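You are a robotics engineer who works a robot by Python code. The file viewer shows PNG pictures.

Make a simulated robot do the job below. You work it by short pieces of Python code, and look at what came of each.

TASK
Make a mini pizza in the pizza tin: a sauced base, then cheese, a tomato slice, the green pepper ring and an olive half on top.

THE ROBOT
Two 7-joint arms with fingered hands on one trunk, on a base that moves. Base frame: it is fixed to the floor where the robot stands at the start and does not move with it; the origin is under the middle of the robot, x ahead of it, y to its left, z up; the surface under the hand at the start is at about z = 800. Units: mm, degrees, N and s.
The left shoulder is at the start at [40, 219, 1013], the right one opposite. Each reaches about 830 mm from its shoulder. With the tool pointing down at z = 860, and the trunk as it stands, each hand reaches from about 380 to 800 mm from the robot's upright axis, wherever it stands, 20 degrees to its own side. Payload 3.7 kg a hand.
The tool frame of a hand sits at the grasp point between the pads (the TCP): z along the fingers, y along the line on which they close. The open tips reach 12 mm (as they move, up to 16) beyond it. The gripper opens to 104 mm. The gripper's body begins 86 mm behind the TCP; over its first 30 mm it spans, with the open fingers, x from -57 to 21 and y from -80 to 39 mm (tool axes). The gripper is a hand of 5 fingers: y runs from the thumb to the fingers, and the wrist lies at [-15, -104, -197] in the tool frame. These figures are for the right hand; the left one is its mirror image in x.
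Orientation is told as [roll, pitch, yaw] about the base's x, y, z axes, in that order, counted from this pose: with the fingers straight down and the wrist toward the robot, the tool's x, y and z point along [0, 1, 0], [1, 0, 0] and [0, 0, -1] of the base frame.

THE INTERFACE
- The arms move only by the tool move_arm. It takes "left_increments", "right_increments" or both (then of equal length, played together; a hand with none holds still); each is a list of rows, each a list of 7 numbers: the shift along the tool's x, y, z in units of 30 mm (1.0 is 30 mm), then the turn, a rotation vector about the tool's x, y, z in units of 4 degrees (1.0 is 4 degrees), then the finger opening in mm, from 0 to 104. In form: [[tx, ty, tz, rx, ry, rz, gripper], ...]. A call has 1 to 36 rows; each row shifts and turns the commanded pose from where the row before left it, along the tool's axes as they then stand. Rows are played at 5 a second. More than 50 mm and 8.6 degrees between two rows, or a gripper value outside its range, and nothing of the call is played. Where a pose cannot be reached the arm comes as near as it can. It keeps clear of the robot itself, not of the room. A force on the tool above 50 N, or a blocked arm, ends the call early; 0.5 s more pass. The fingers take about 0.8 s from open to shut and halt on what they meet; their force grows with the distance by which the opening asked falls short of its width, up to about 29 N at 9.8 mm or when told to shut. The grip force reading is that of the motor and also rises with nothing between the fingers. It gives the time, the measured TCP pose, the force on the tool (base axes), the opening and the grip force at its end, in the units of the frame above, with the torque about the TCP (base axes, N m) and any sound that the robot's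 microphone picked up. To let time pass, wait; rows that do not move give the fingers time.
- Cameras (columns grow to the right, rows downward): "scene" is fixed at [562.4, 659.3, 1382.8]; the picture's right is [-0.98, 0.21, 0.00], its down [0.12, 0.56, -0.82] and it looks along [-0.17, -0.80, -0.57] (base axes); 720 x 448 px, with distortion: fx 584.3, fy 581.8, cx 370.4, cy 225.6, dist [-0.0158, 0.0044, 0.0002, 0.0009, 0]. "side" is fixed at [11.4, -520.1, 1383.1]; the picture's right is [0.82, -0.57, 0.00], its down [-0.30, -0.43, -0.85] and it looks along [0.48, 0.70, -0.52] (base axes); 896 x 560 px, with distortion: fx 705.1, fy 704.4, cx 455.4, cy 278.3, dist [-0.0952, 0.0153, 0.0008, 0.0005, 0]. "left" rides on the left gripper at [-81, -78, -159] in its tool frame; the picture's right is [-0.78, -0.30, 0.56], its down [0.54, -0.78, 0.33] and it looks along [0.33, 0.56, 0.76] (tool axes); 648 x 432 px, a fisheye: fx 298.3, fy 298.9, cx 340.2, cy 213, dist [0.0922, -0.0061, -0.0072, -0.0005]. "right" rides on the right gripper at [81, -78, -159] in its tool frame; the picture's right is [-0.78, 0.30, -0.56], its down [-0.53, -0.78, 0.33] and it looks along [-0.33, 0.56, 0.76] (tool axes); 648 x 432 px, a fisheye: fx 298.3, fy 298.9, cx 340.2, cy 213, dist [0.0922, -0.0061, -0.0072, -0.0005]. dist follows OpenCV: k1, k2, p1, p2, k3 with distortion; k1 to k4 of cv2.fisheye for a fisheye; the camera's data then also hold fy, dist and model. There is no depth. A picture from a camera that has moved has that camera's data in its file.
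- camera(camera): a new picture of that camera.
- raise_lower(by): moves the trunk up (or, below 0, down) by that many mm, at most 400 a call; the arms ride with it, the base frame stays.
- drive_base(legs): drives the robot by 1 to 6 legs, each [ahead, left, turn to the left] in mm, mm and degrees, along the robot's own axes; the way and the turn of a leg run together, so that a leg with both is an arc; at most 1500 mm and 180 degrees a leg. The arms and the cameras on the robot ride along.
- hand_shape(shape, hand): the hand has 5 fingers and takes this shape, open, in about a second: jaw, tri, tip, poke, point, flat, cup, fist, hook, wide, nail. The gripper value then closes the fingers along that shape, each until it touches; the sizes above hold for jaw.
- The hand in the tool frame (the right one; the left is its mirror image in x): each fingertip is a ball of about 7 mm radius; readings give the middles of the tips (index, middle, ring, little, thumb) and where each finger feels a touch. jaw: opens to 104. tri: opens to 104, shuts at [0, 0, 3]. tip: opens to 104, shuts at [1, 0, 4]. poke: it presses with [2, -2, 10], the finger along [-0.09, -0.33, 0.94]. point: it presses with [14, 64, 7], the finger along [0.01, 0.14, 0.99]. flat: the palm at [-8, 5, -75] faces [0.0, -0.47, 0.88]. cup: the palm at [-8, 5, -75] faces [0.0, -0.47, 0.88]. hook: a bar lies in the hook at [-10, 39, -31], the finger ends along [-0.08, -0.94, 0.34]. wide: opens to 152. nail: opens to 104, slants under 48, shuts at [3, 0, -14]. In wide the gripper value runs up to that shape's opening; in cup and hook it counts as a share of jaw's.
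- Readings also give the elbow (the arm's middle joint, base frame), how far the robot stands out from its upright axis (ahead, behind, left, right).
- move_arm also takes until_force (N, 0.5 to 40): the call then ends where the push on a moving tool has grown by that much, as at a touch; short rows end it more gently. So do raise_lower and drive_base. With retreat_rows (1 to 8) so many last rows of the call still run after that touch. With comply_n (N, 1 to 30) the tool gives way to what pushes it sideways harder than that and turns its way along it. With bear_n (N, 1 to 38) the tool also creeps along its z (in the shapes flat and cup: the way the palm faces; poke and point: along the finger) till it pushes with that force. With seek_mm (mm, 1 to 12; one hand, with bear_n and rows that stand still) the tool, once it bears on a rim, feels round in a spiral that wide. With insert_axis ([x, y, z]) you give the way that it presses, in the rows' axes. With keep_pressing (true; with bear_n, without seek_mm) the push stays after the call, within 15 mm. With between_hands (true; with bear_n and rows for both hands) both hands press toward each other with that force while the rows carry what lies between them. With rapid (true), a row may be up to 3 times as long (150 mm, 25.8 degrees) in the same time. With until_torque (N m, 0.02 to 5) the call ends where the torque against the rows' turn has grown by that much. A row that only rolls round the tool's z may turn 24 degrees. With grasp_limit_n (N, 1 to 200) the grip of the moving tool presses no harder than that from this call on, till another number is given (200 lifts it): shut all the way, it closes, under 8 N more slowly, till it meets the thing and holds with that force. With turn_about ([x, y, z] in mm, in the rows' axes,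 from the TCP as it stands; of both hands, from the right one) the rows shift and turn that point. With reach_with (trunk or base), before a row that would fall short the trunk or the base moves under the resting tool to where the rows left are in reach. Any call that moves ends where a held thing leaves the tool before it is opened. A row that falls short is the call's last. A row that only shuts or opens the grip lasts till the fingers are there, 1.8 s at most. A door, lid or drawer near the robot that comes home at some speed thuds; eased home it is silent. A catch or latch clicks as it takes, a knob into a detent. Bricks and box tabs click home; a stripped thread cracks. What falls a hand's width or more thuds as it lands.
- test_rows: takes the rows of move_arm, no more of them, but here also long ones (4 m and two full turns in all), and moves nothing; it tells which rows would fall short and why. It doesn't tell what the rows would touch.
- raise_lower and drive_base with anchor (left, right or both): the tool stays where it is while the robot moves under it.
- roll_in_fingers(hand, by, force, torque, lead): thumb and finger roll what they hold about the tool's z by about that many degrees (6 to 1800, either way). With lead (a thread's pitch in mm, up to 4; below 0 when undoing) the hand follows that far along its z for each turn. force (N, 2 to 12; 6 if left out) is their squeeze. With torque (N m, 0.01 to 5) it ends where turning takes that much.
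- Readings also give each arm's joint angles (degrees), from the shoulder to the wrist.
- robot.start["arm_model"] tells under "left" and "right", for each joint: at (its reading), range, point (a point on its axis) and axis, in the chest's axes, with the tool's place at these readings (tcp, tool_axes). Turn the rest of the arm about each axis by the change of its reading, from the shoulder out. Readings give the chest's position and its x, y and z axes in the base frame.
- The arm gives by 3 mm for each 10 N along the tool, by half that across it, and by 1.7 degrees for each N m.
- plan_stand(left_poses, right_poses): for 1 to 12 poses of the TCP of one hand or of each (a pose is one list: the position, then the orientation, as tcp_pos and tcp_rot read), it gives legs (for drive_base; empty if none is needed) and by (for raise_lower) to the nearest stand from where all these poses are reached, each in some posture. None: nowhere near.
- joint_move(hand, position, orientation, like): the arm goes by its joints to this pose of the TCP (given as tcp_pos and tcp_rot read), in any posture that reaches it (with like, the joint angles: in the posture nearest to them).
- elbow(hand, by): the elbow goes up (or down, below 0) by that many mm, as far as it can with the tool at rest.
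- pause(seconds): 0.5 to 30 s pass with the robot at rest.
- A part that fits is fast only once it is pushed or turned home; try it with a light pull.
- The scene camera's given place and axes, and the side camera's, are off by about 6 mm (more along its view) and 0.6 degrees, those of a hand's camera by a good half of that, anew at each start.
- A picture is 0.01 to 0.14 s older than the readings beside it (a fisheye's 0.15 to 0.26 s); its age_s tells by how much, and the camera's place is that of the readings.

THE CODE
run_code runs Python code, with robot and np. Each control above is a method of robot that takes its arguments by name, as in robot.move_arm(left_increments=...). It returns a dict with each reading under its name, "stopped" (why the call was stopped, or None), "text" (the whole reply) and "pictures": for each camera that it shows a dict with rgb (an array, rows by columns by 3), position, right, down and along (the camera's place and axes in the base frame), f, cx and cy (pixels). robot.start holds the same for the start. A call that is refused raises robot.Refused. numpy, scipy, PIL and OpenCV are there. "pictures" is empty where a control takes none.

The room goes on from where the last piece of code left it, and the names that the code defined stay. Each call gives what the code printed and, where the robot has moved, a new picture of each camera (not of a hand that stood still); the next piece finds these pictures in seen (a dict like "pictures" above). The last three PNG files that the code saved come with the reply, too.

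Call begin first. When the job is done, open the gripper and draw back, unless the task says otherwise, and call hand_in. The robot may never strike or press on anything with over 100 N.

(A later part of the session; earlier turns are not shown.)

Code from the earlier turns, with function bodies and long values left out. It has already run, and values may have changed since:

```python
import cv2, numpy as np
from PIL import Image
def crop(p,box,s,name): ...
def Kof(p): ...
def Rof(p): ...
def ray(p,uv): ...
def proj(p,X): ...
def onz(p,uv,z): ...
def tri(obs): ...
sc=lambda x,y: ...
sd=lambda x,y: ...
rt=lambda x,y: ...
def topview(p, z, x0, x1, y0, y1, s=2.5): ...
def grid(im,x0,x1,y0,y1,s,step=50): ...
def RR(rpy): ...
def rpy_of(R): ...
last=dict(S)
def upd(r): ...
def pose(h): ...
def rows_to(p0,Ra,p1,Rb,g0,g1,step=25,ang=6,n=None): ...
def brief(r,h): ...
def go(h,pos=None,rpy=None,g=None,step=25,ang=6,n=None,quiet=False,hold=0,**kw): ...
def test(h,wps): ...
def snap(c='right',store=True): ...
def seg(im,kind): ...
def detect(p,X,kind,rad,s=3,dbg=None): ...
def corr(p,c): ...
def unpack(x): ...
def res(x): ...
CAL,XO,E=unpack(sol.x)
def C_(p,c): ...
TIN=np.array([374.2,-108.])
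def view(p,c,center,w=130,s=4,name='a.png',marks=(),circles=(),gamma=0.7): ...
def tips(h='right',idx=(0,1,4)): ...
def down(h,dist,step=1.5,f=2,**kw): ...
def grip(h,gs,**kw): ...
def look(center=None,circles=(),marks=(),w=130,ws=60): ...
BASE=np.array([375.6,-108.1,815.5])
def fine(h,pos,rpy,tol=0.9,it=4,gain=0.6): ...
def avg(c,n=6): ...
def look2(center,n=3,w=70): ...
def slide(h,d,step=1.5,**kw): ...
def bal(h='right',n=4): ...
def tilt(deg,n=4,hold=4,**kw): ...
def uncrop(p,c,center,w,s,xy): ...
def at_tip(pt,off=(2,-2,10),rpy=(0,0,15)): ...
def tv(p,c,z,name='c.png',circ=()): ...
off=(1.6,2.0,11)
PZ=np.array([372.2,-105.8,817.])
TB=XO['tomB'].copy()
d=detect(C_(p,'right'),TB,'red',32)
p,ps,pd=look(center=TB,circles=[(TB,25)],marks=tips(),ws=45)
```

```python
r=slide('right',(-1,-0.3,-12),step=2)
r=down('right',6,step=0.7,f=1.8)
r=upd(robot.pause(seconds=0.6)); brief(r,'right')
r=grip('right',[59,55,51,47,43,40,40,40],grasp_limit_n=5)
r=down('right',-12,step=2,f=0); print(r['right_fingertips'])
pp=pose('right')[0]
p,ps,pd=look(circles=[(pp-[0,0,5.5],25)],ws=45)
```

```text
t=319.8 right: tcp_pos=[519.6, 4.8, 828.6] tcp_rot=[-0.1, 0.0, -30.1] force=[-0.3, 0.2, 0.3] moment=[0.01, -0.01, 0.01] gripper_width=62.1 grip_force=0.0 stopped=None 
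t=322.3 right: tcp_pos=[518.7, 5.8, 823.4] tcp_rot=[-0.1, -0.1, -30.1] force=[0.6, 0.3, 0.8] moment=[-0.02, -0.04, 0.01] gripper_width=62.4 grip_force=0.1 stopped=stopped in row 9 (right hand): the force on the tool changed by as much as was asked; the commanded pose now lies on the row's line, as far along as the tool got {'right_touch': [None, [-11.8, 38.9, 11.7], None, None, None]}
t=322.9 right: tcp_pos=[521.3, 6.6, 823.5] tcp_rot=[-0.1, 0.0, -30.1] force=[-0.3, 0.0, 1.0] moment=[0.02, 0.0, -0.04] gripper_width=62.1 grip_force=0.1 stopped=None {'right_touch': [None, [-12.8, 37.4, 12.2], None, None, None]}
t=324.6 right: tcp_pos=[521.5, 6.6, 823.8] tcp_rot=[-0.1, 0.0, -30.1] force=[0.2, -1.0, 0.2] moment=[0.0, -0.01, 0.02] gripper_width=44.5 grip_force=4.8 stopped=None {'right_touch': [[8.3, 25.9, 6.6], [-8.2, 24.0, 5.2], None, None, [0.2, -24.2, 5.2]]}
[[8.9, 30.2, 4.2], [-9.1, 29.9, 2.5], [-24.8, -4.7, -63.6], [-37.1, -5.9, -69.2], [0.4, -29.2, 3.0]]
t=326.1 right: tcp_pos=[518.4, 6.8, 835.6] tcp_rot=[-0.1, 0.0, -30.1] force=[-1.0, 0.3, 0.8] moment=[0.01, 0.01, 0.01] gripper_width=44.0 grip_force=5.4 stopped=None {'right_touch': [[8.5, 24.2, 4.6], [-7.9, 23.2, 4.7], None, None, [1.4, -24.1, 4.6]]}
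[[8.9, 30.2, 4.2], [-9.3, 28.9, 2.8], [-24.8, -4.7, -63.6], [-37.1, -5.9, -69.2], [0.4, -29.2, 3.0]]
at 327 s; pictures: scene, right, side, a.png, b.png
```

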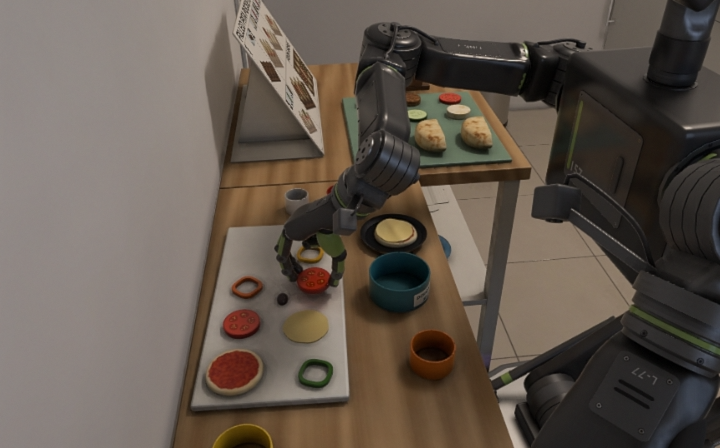

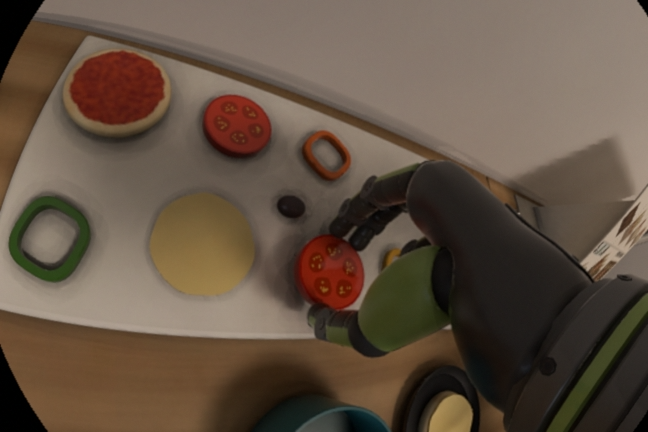

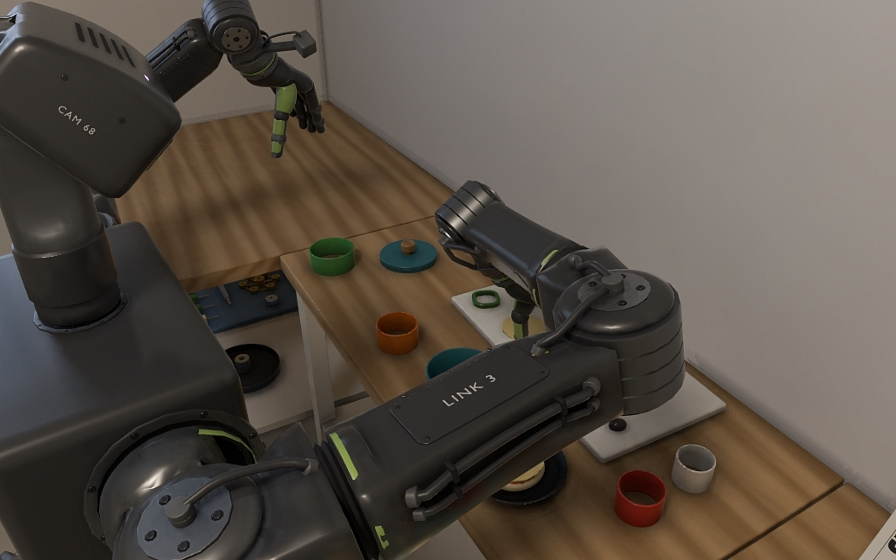

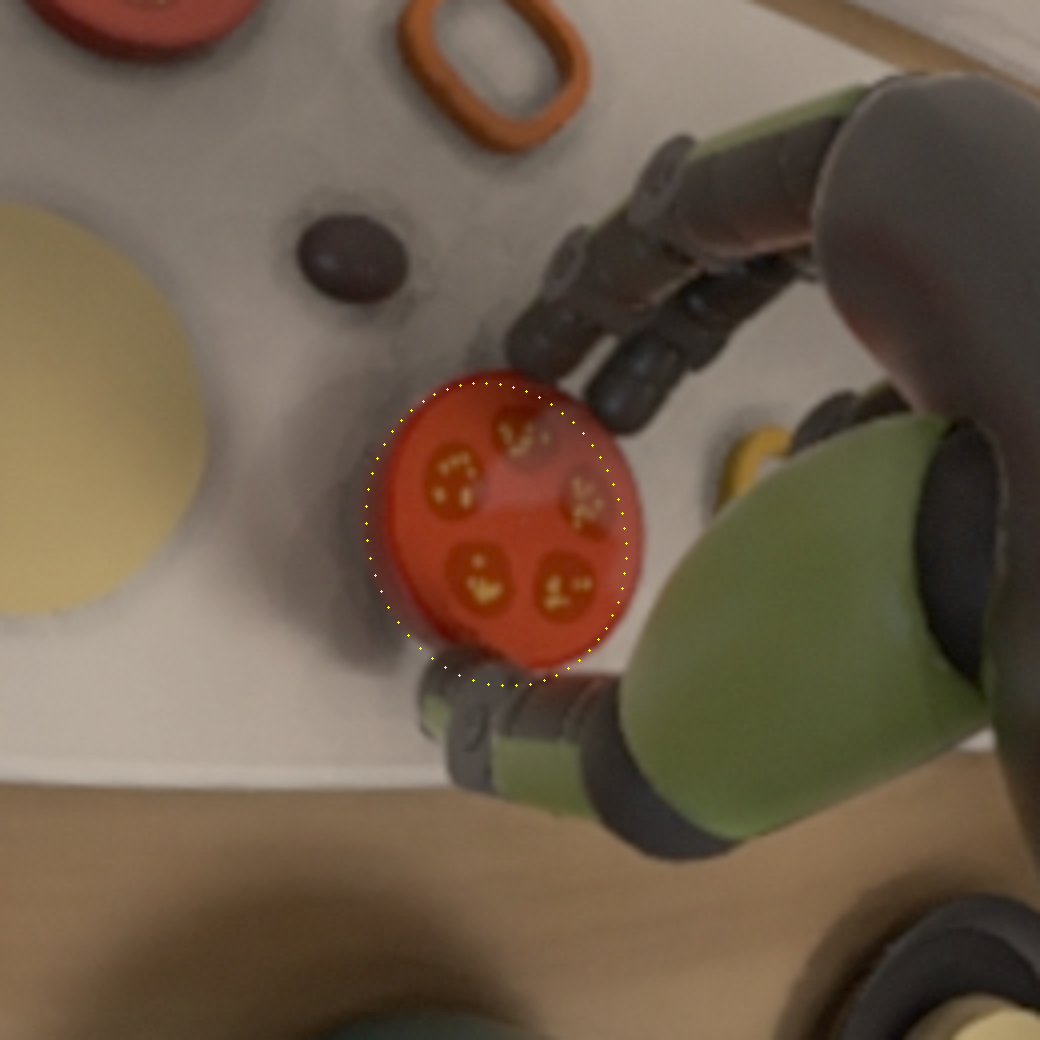

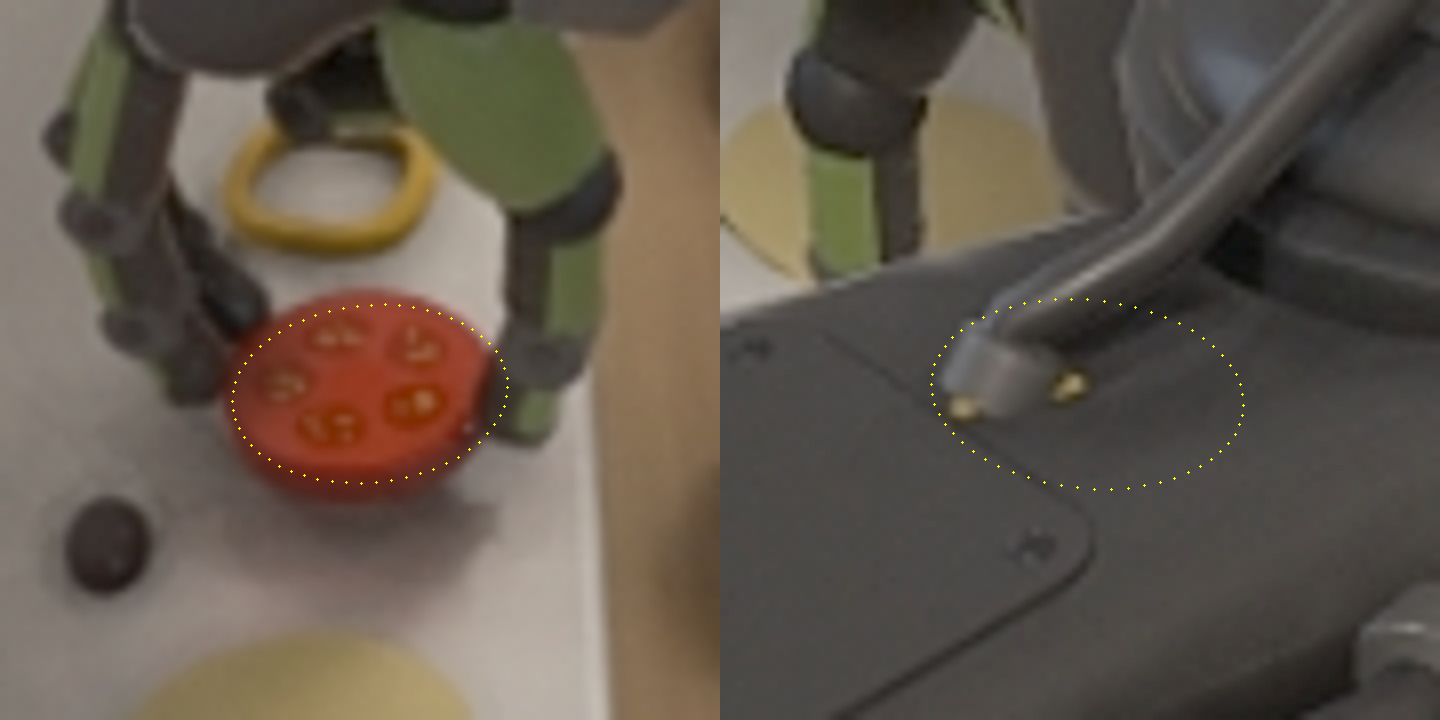

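```python
go('right',(518,2,858),(0,0,-25),step=5)
go('right',(485,-80,858),(0,0,-5),step=12)
tgt=PZ[:2]-1.3*np.array([np.cos(np.radians(8)),np.sin(np.radians(8))])
go('right',(*tgt,856),(0,0,8),step=12)
go('right',(*tgt,837),(0,0,8),step=4,hold=1)
fine('right',(*tgt,835),(0,0,8))
pp=pose('right')[0]
p,ps,pd=look(circles=[(pp-[0,0,5.5],25),(PZ,31)],ws=45)
```

```text
t=328.1 right: tcp_pos=[518.7, 0.8, 859.3] tcp_rot=[-0.1, 0.1, -24.6] force=[0.3, 0.1, -0.7] moment=[-0.02, -0.02, 0.0] gripper_width=44.0 grip_force=4.3 stopped=None {'right_touch': [[8.0, 25.6, 5.0], [-8.2, 23.5, 4.4], None, None, [0.9, -23.9, 4.5]]}
t=330.3 right: tcp_pos=[483.8, -80.3, 856.1] tcp_rot=[0.2, 0.0, -5.1] force=[0.7, 0.6, -0.4] moment=[-0.01, 0.0, -0.01] gripper_width=44.5 grip_force=5.3 stopped=None {'right_touch': [[8.3, 24.9, 4.7], [-8.1, 24.0, 5.0], None, None, [0.8, -23.8, 4.9]]}
t=332.7 right: tcp_pos=[369.6, -105.1, 854.9] tcp_rot=[0.0, -0.3, 7.8] force=[0.4, 0.5, -0.7] moment=[-0.01, 0.01, 0.02] gripper_width=44.6 grip_force=5.0 stopped=None {'right_touch': [[8.0, 24.1, 5.4], [-8.5, 24.0, 4.9], None, None, [1.2, -24.1, 5.1]]}
t=334.1 right: tcp_pos=[372.2, -105.8, 836.6] tcp_rot=[0.0, -0.2, 7.8] force=[0.0, 0.4, 0.1] moment=[0.04, -0.02, 0.03] gripper_width=44.6 grip_force=5.2 stopped=None {'right_touch': [[7.7, 25.8, 5.1], [-8.2, 24.1, 4.4], None, None, [1.5, -24.2, 4.6]]}
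fine [370.9, -105.4, 835.7] [-0.1, 0.0, 7.9]
at 337 s; pictures: scene, right, side, a.png, b.png
```

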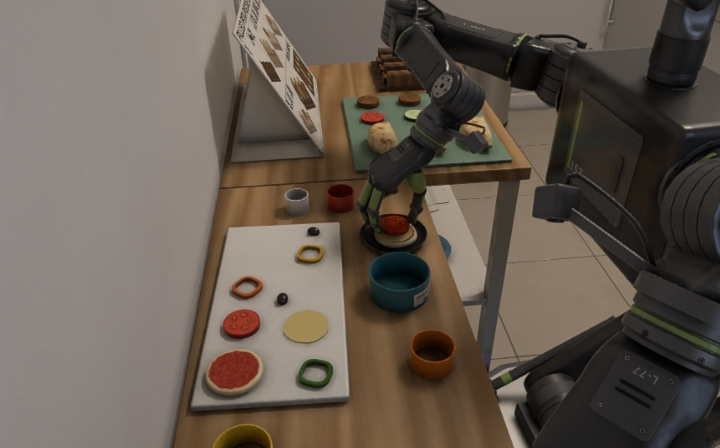

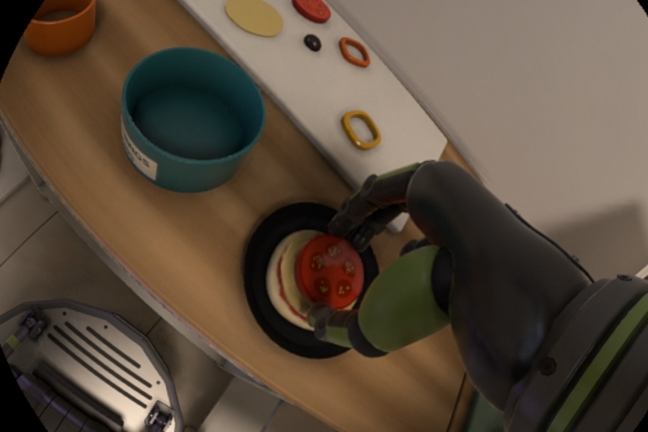

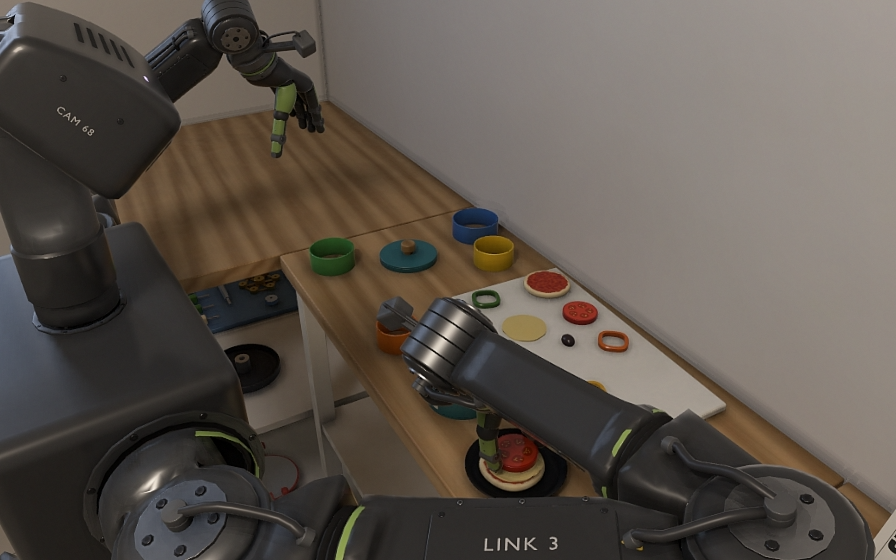

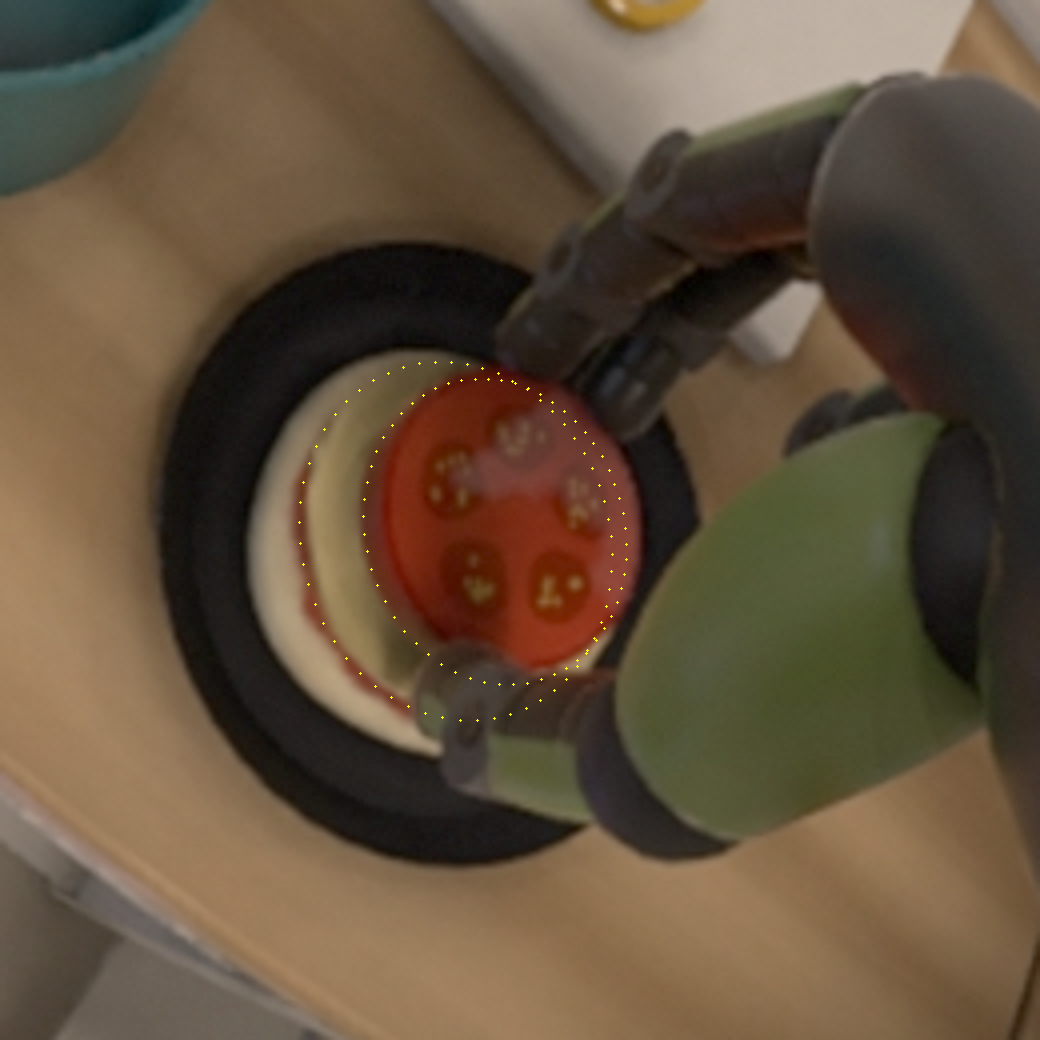

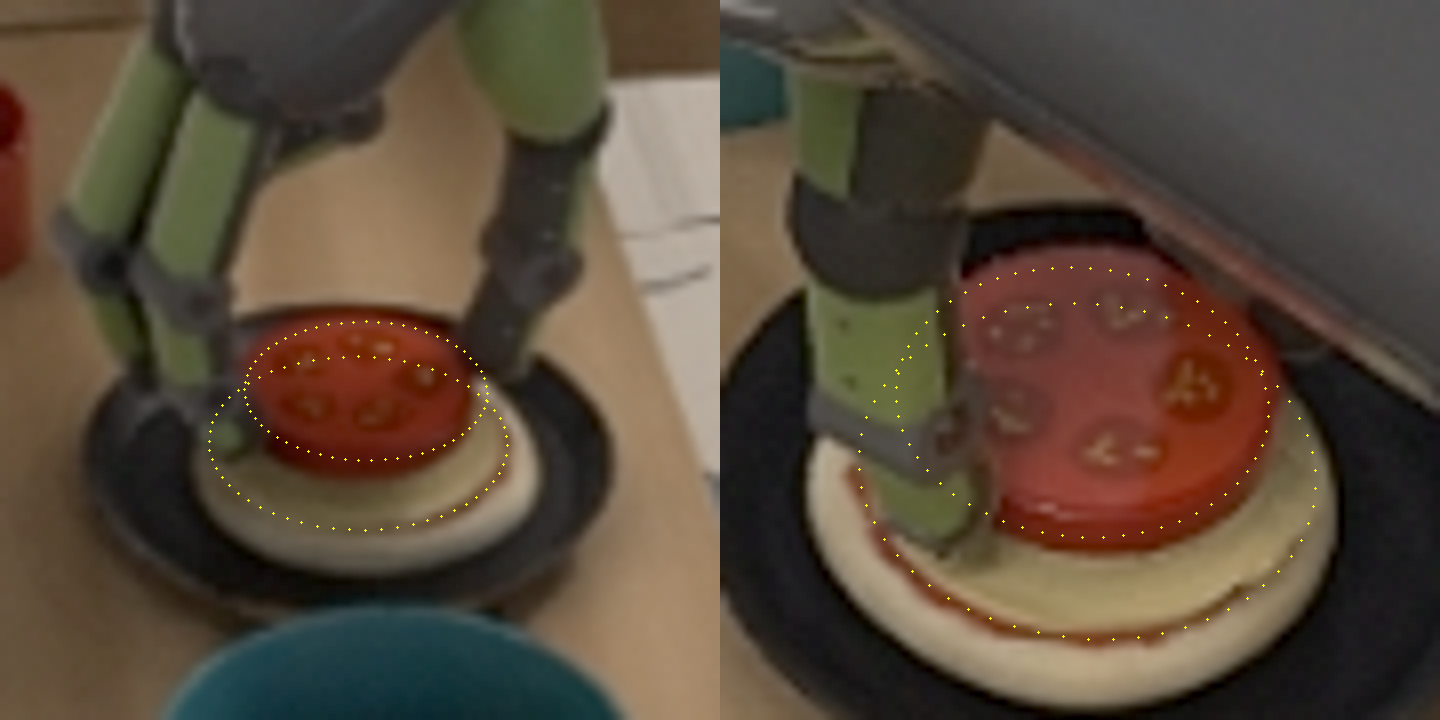

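```python
r=down('right',10,step=0.6,f=1.5)
r=upd(robot.pause(seconds=0.5)); brief(r,'right')
r=grip('right',[47,50,53,56,56])
r=down('right',-16,step=2,f=0)
go('right',(440,-160,885),(0,0,0),step=12,hold=1)
p,ps,pd=look2(PZ+[0,0,5],w=70); tv(p,'right',820,circ=[(TIN,55.5)])
print(detect(C_(p,'right'),PZ+[0,0,4],'red',30))
```

```text
t=340.9 right: tcp_pos=[371.1, -106.3, 828.9] tcp_rot=[-0.1, 0.0, 7.9] force=[-0.2, 0.0, 1.3] moment=[0.02, -0.03, 0.0] gripper_width=45.1 grip_force=4.7 stopped=stopped in row 16 (right hand): the force on the tool changed by as much as was asked; the commanded pose now lies on the row's line, as far along as the tool got {'right_touch': [[7.5, 25.0, 3.8], [-8.5, 24.7, 4.3], None, None, [1.1, -24.2, 5.0]]}
t=341.4 right: tcp_pos=[371.1, -106.3, 828.8] tcp_rot=[-0.1, 0.0, 7.9] force=[0.0, -0.4, 1.5] moment=[0.03, 0.0, 0.03] gripper_width=45.1 grip_force=5.3 stopped=None {'right_touch': [[7.8, 24.9, 4.3], [-7.8, 24.2, 3.7], None, None, [0.8, -23.4, 4.4]]}
t=343.0 right: tcp_pos=[371.2, -106.3, 828.5] tcp_rot=[-0.1, 0.0, 7.9] force=[-0.1, 0.6, 0.0] moment=[-0.01, 0.01, -0.02] gripper_width=54.7 grip_force=0.1 stopped=None 
[[8.9, 35.1, 4.0], [-8.3, 33.5, 4.1], [-25.7, -7.2, -56.3], [-36.3, -8.8, -61.9], [-0.3, -36.5, 3.1]]
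t=345.0 right: tcp_pos=[370.6, -105.3, 845.2] tcp_rot=[-0.1, 0.1, 7.8] force=[0.1, 1.0, 0.5] moment=[0.0, 0.03, 0.02] gripper_width=54.7 grip_force=0.1 stopped=None 
t=347.5 right: tcp_pos=[438.2, -160.8, 882.5] tcp_rot=[0.4, 0.0, 0.1] force=[0.3, -0.1, 0.3] moment=[0.02, 0.01, -0.02] gripper_width=54.7 grip_force=0.1 stopped=None 
(array([190.90638332, 332.75050041]), np.float64(52.10131197364772), array([ 373.67011871, -106.49727232,  821.        ]))
at 348 s; pictures: scene, right, side, a.png, b.png, c.png
```

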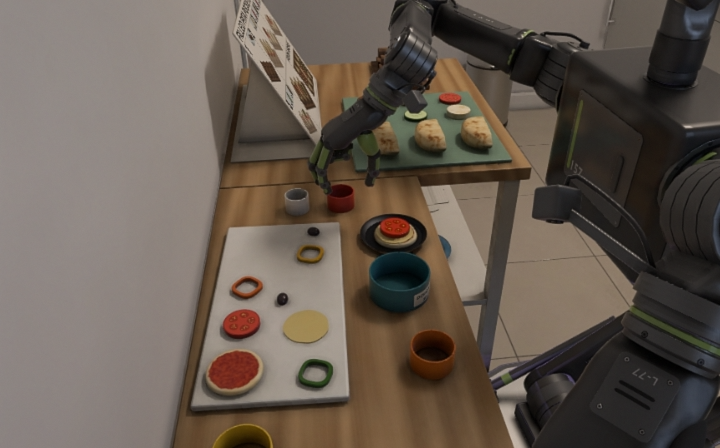

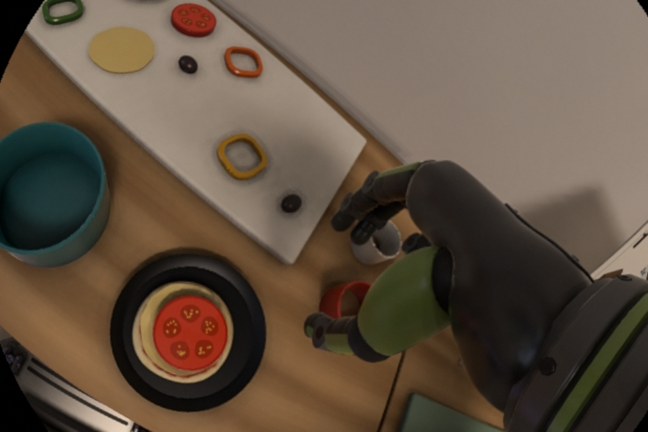

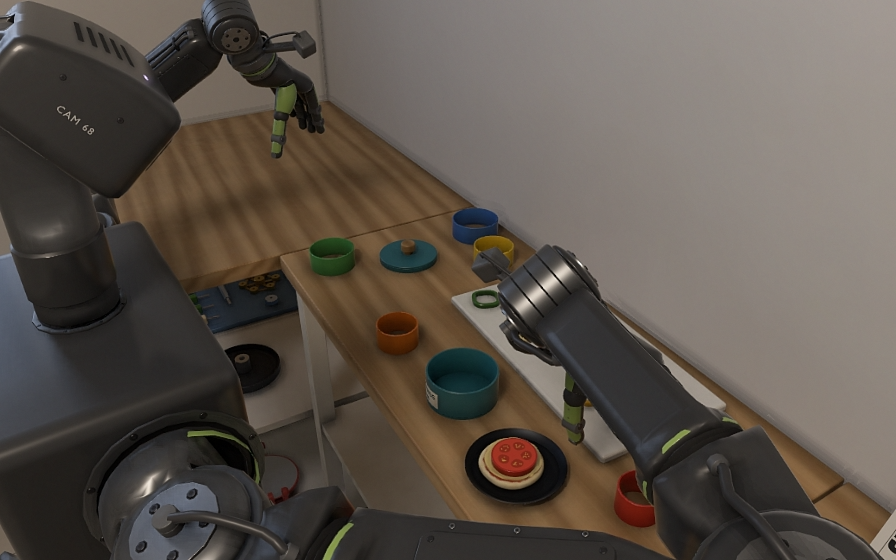

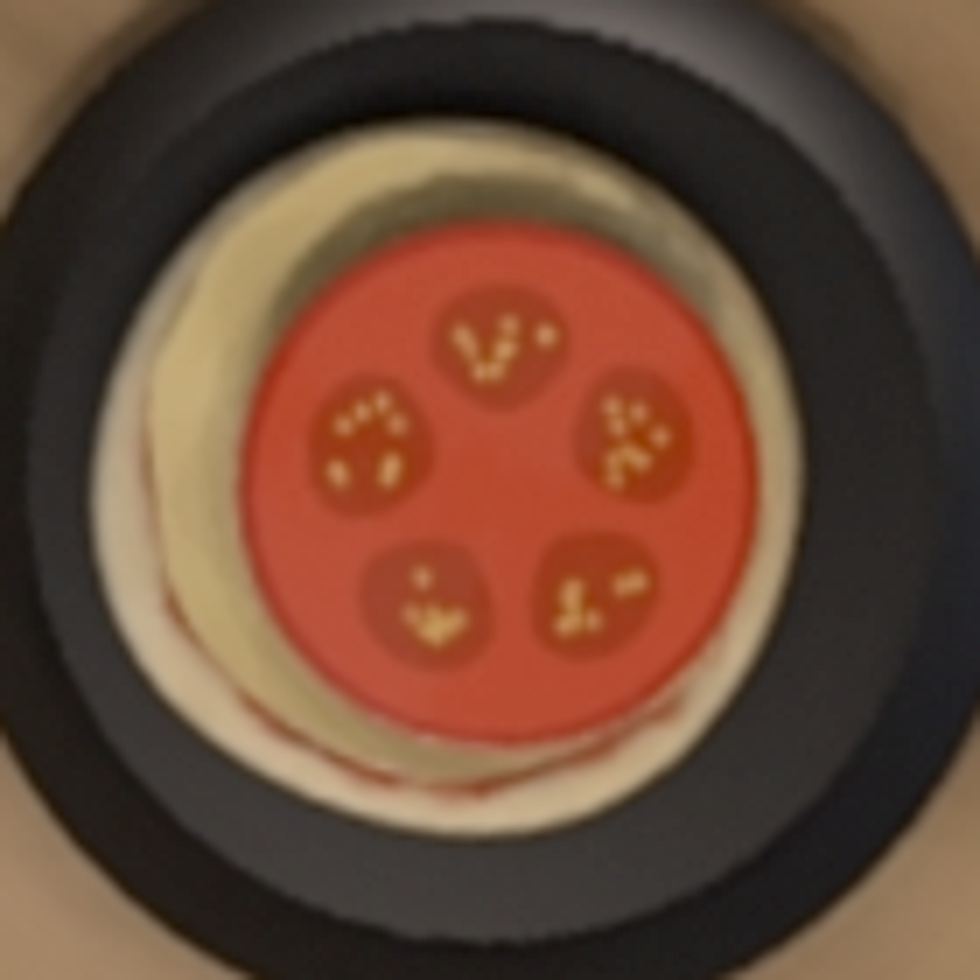

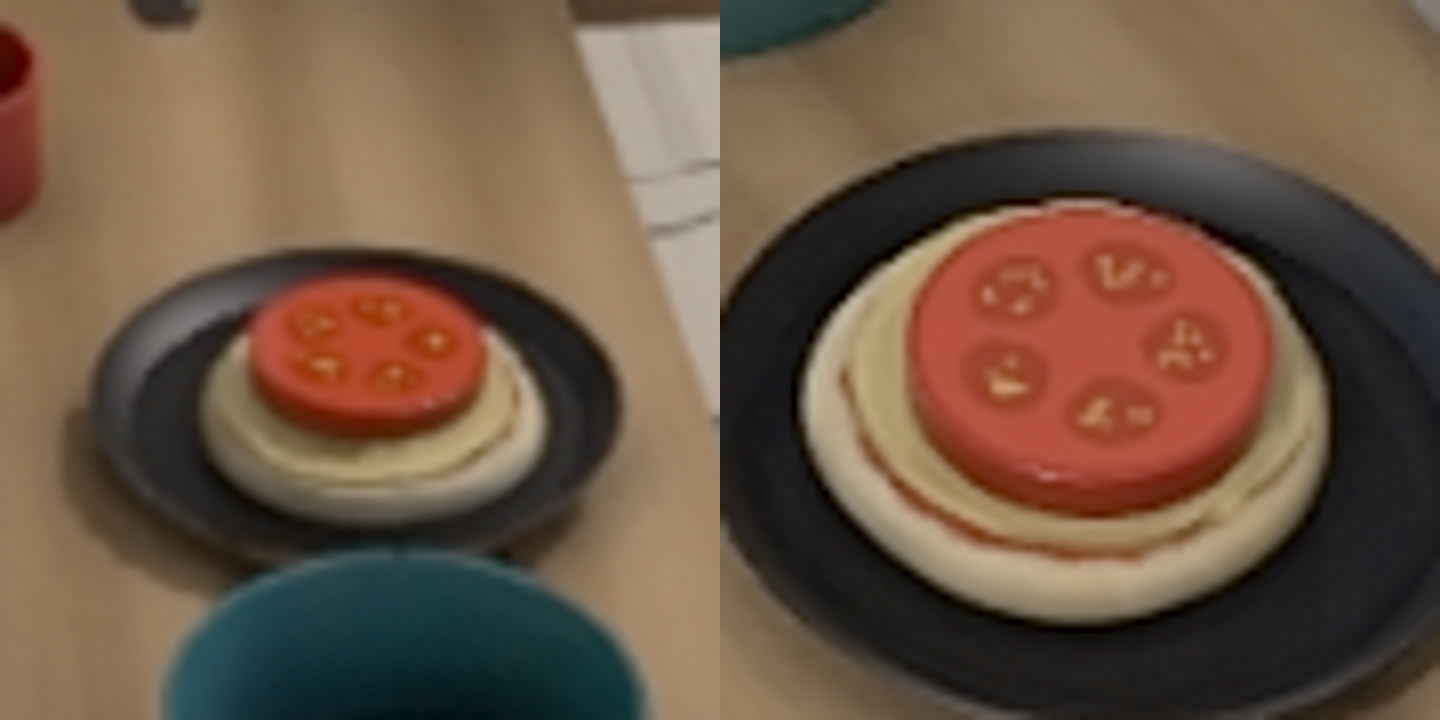

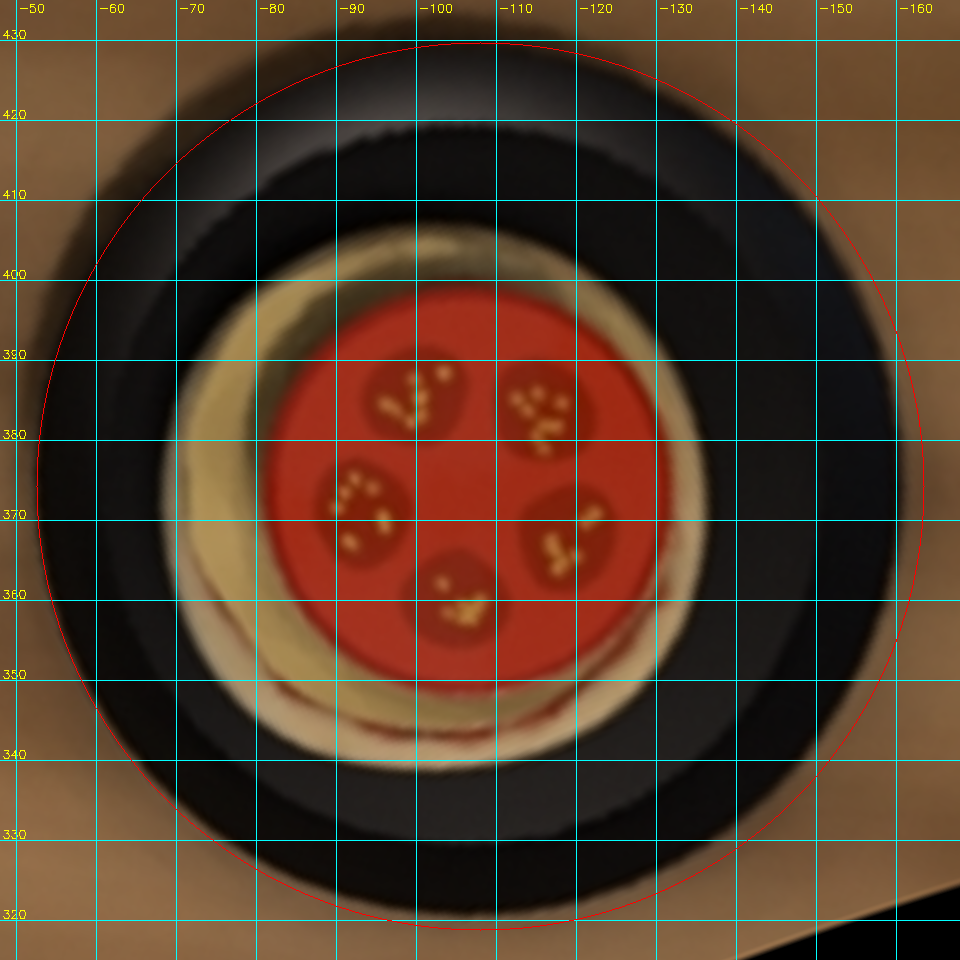

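```python
TOM=np.array([373.3,-106.,826.])
GRN=XO['green'].copy()
go('right',(500,-40,895),(0,0,0),step=20)
go('right',(560,120,870),(0,0,0),step=20,hold=2)
p=snap(store=False); d=detect(C_(p,'right'),GRN,'grn',30); print(d)
im=topview(C_(p,'right'),818,499,579,130,210,10)
m=seg(im,'grn').astype(np.uint8); cs,_=cv2.findContours(m,cv2.RETR_EXTERNAL,cv2.CHAIN_APPROX_NONE); c=max(cs,key=cv2.contourArea).reshape(-1,2)
pts=np.c_[579-c[:,1]/10,210-c[:,0]/10]
for a in range(-45,50,5):
    u=np.array([np.cos(np.radians(a)),np.sin(np.radians(a))]); v=np.array([-u[1],u[0]]); print(a,round(np.ptp(pts@u),1),round(np.ptp(pts@v),1),end=' | ')
Image.fromarray(grid(im,499,579,130,210,10,step=10)).save('a.png')
```

```text
t=349.9 right: tcp_pos=[501.8, -39.8, 894.9] tcp_rot=[-0.1, 0.1, 0.1] force=[0.4, -0.6, -1.6] moment=[-0.02, 0.02, -0.01] gripper_width=54.7 grip_force=0.0 stopped=None 
t=353.1 right: tcp_pos=[556.8, 120.9, 873.0] tcp_rot=[-0.1, 0.0, 0.1] force=[0.2, 0.9, 0.3] moment=[0.01, 0.01, 0.01] gripper_width=54.7 grip_force=0.0 stopped=None 
(array([232.25923459, 276.76938876]), np.float64(43.396575414701005), array([539.71164403, 168.76908085, 818.1705344 ]))
-45 43.9 43.7 | -40 43.2 43.0 | -35 42.6 42.3 | -30 42.0 41.6 | -25 41.6 41.2 | -20 41.9 42.1 | -15 42.9 42.8 | -10 43.7 43.4 | -5 44.6 44.1 | 0 45.2 44.6 | 5 45.6 45.1 | 10 45.9 45.5 | 15 46.0 45.5 | 20 46.0 45.6 | 25 45.8 45.5 | 30 45.4 45.3 | 35 44.9 44.9 | 40 44.4 44.5 | 45 43.7 43.9 |
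at 354 s; pictures: scene, right, side, a.png
```

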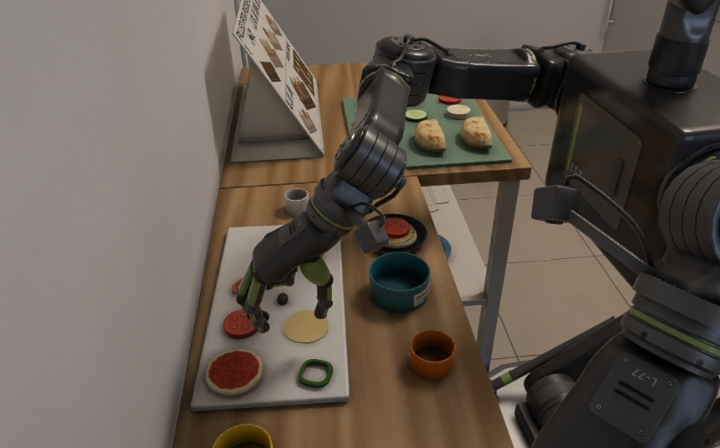

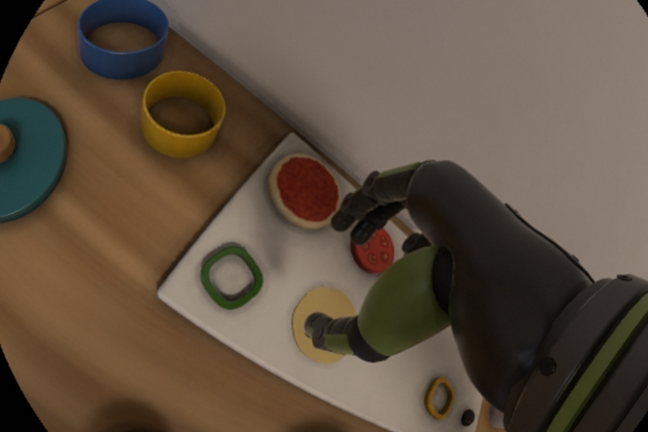

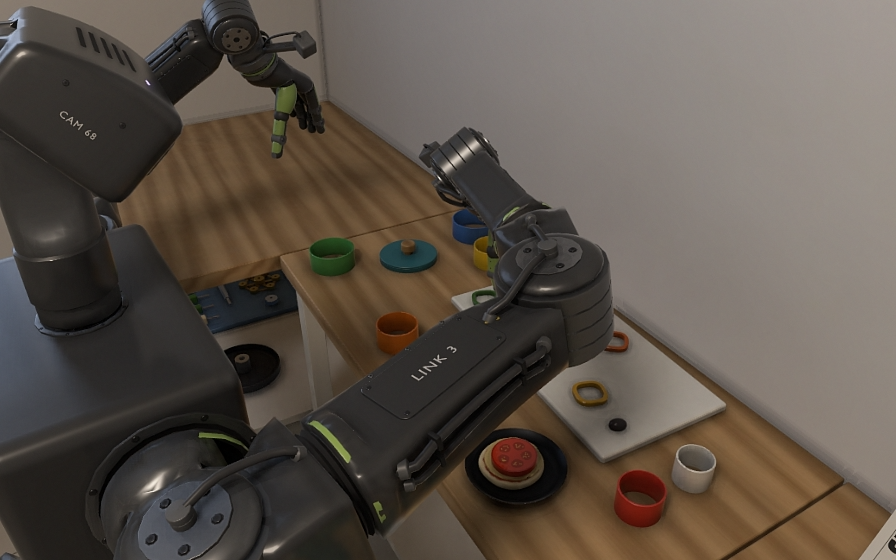

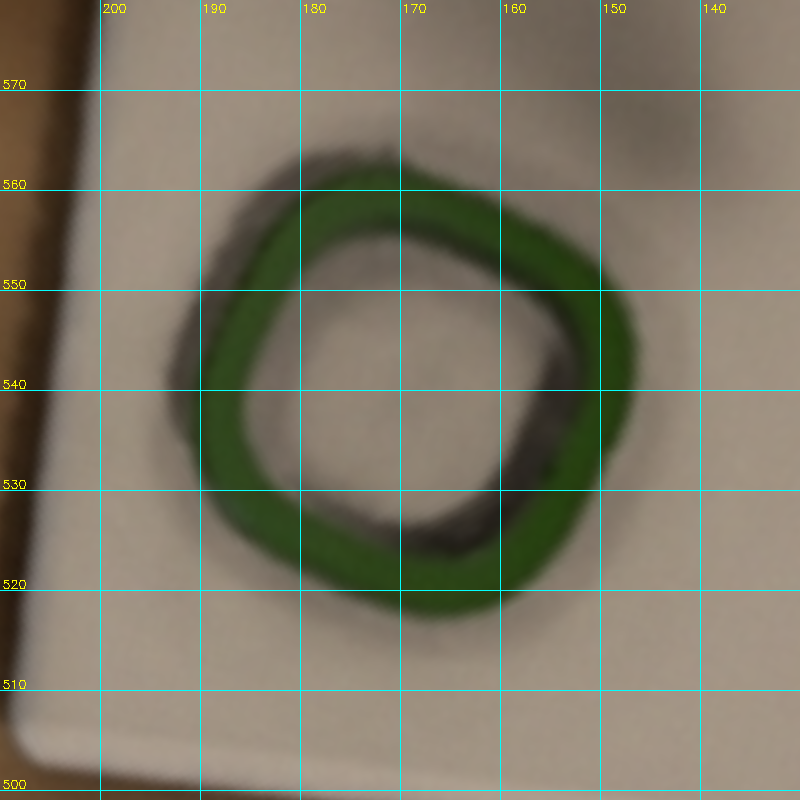

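```python
GRN=np.array([539.4,169.3,818.])
test('right',[((*GRN[:2],860),(0,0,-26)),((*GRN[:2],822),(0,0,-26))])
test('right',[((*GRN[:2],860),(0,0,64)),((*GRN[:2],822),(0,0,64))])
print(last['right_joint angles'],last['right_elbow'])
```

```text
right hand would fall short: row 3, 4, 5, 6 (row 3: joint 2 at its end (1 is at the shoulder); short by 4.0 mm and 2.0 degrees; no clear posture reaches the last pose from here; it does with the base 100.0 mm ahead and 0.0 to the left; it does with the tool turned by [14.0, 5.0, 0.0] degrees about the base axes; with reach_with the robot looks for a place from which the rows are in reach)
right fingertips at the last pose, as now bent (base frame): [[578.0, 162.0, 816.0], [570.0, 146.0, 816.0], [525.0, 150.0, 875.0], [519.0, 141.0, 881.0], [510.0, 185.0, 816.0]]
right hand would fall short: row 3, 4, 5, 6 (row 3: joint 7 at its end (1 is at the shoulder); short by 5.0 mm and 6.0 degrees; another posture of the arm reaches the last pose; with reach_with the robot looks for a place from which the rows are in reach)
right fingertips at the last pose, as now bent (base frame): [[550.0, 205.0, 816.0], [566.0, 197.0, 816.0], [562.0, 152.0, 876.0], [571.0, 146.0, 882.0], [527.0, 137.0, 816.0]]
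[100.6, -5.2, -93.1, 68.3, -114.5, 80.0, -103.7] [349.5, -172.5, 1064.5]
at 354 s; pictures: scene, side
```

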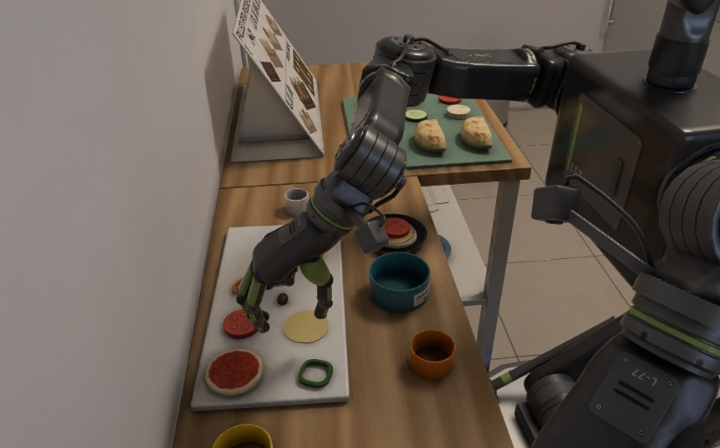

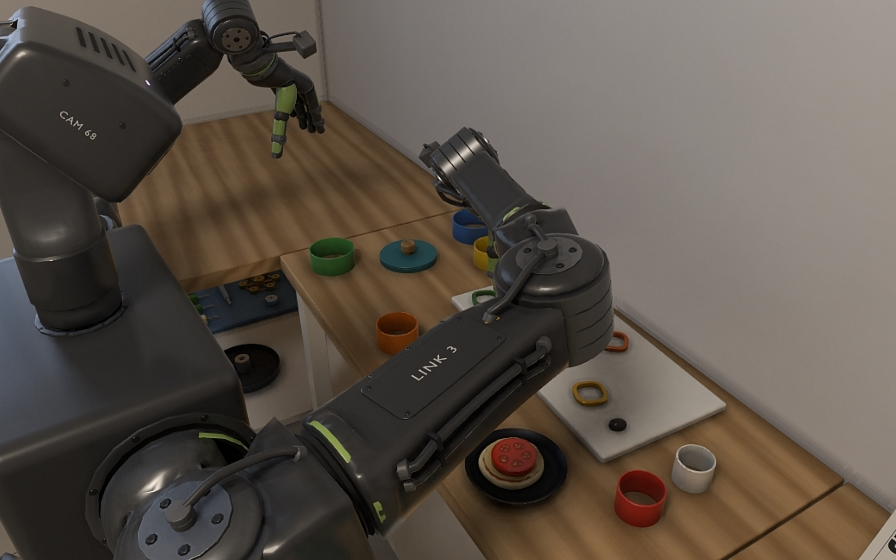

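```python
for y in (-20,-16,-12,56,52):
    print(y); test('right',[((*GRN[:2],860),(0,0,y)),((*GRN[:2],822),(0,0,y))])
```

```text
-20
every row is in reach
right fingertips at the last pose, as now bent (base frame): [[579.0, 166.0, 816.0], [572.0, 149.0, 816.0], [527.0, 148.0, 875.0], [522.0, 139.0, 881.0], [509.0, 182.0, 816.0]]
-16
every row is in reach
right fingertips at the last pose, as now bent (base frame): [[579.0, 168.0, 816.0], [574.0, 151.0, 816.0], [529.0, 147.0, 875.0], [524.0, 137.0, 881.0], [508.0, 179.0, 816.0]]
-12
every row is in reach
right fingertips at the last pose, as now bent (base frame): [[579.0, 171.0, 816.0], [575.0, 153.0, 816.0], [530.0, 147.0, 875.0], [526.0, 136.0, 881.0], [507.0, 177.0, 816.0]]
56
every row is in reach
right fingertips at the last pose, as now bent (base frame): [[555.0, 204.0, 816.0], [570.0, 193.0, 816.0], [559.0, 150.0, 876.0], [567.0, 142.0, 882.0], [523.0, 140.0, 816.0]]
52
every row is in reach
right fingertips at the last pose, as now bent (base frame): [[557.0, 203.0, 816.0], [571.0, 192.0, 816.0], [558.0, 149.0, 876.0], [565.0, 140.0, 882.0], [521.0, 141.0, 816.0]]
at 354 s; pictures: scene, side
```

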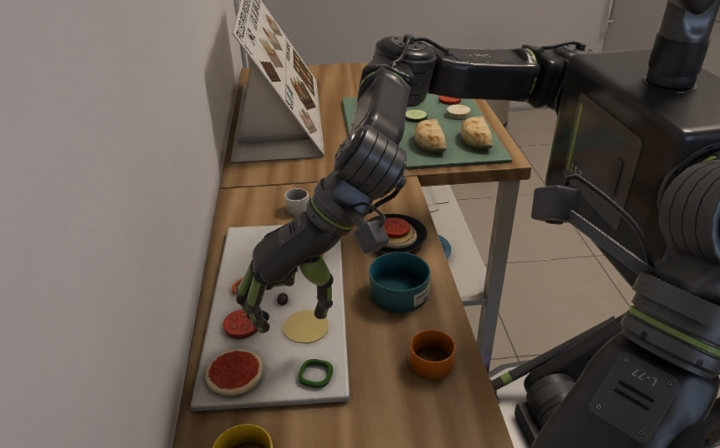

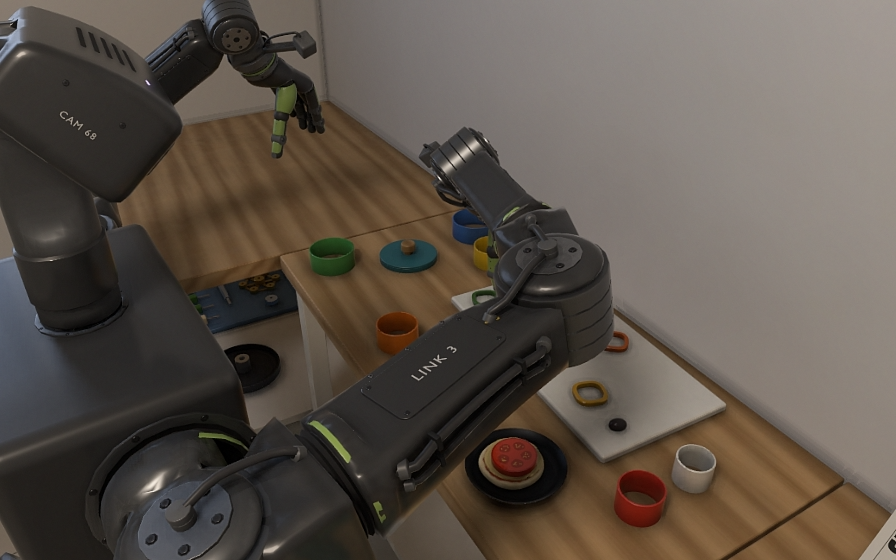

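```python
go('right',(*GRN[:2],858),(0,0,-18),step=10,ang=4,g=54,hold=1)
go('right',(*GRN[:2],840),(0,0,-18),step=5,hold=2)
fine('right',(*GRN[:2],836),(0,0,-18))
r=slide('right',(0,0,-8),step=2)
r=down('right',7,step=0.7,f=1.8)
r=upd(robot.pause(seconds=0.6)); brief(r,'right'); print(r['right_joint angles'])
p,ps,pd=look(center=GRN,marks=tips(),ws=45,w=87)
```

```text
t=355.2 right: tcp_pos=[543.2, 169.2, 855.6] tcp_rot=[0.0, 0.1, -18.2] force=[-0.4, 0.3, -1.1] moment=[0.02, 0.01, -0.01] gripper_width=53.9 grip_force=0.0 stopped=None 
t=356.5 right: tcp_pos=[538.6, 168.8, 839.2] tcp_rot=[0.0, -0.5, -18.1] force=[-0.5, -0.4, -0.3] moment=[0.02, 0.0, 0.0] gripper_width=53.9 grip_force=0.1 stopped=None 
fine [539.7, 168.7, 837.5] [0.0, -0.3, -18.1]
t=359.0 right: tcp_pos=[541.5, 169.8, 830.4] tcp_rot=[0.3, -0.1, -18.2] force=[0.1, 0.3, -0.1] moment=[-0.02, 0.01, -0.02] gripper_width=53.9 grip_force=0.1 stopped=None 
t=361.2 right: tcp_pos=[540.9, 168.7, 824.0] tcp_rot=[0.3, -0.1, -18.2] force=[0.5, -0.5, 0.2] moment=[-0.04, 0.01, 0.02] gripper_width=53.9 grip_force=0.2 stopped=None {'right_touch': [None, [-12.6, 34.2, 12.0], None, None, None]}
t=361.8 right: tcp_pos=[540.8, 168.8, 824.1] tcp_rot=[0.3, -0.1, -18.2] force=[0.5, -0.5, 1.4] moment=[-0.06, -0.04, 0.05] gripper_width=53.9 grip_force=0.1 stopped=None {'right_touch': [None, [-12.2, 32.5, 11.9], None, None, None]}
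[93.8, -20.4, -94.0, 52.8, -121.1, 88.7, -87.7]
at 362 s; pictures: scene, right, side, a.png, b.png
```

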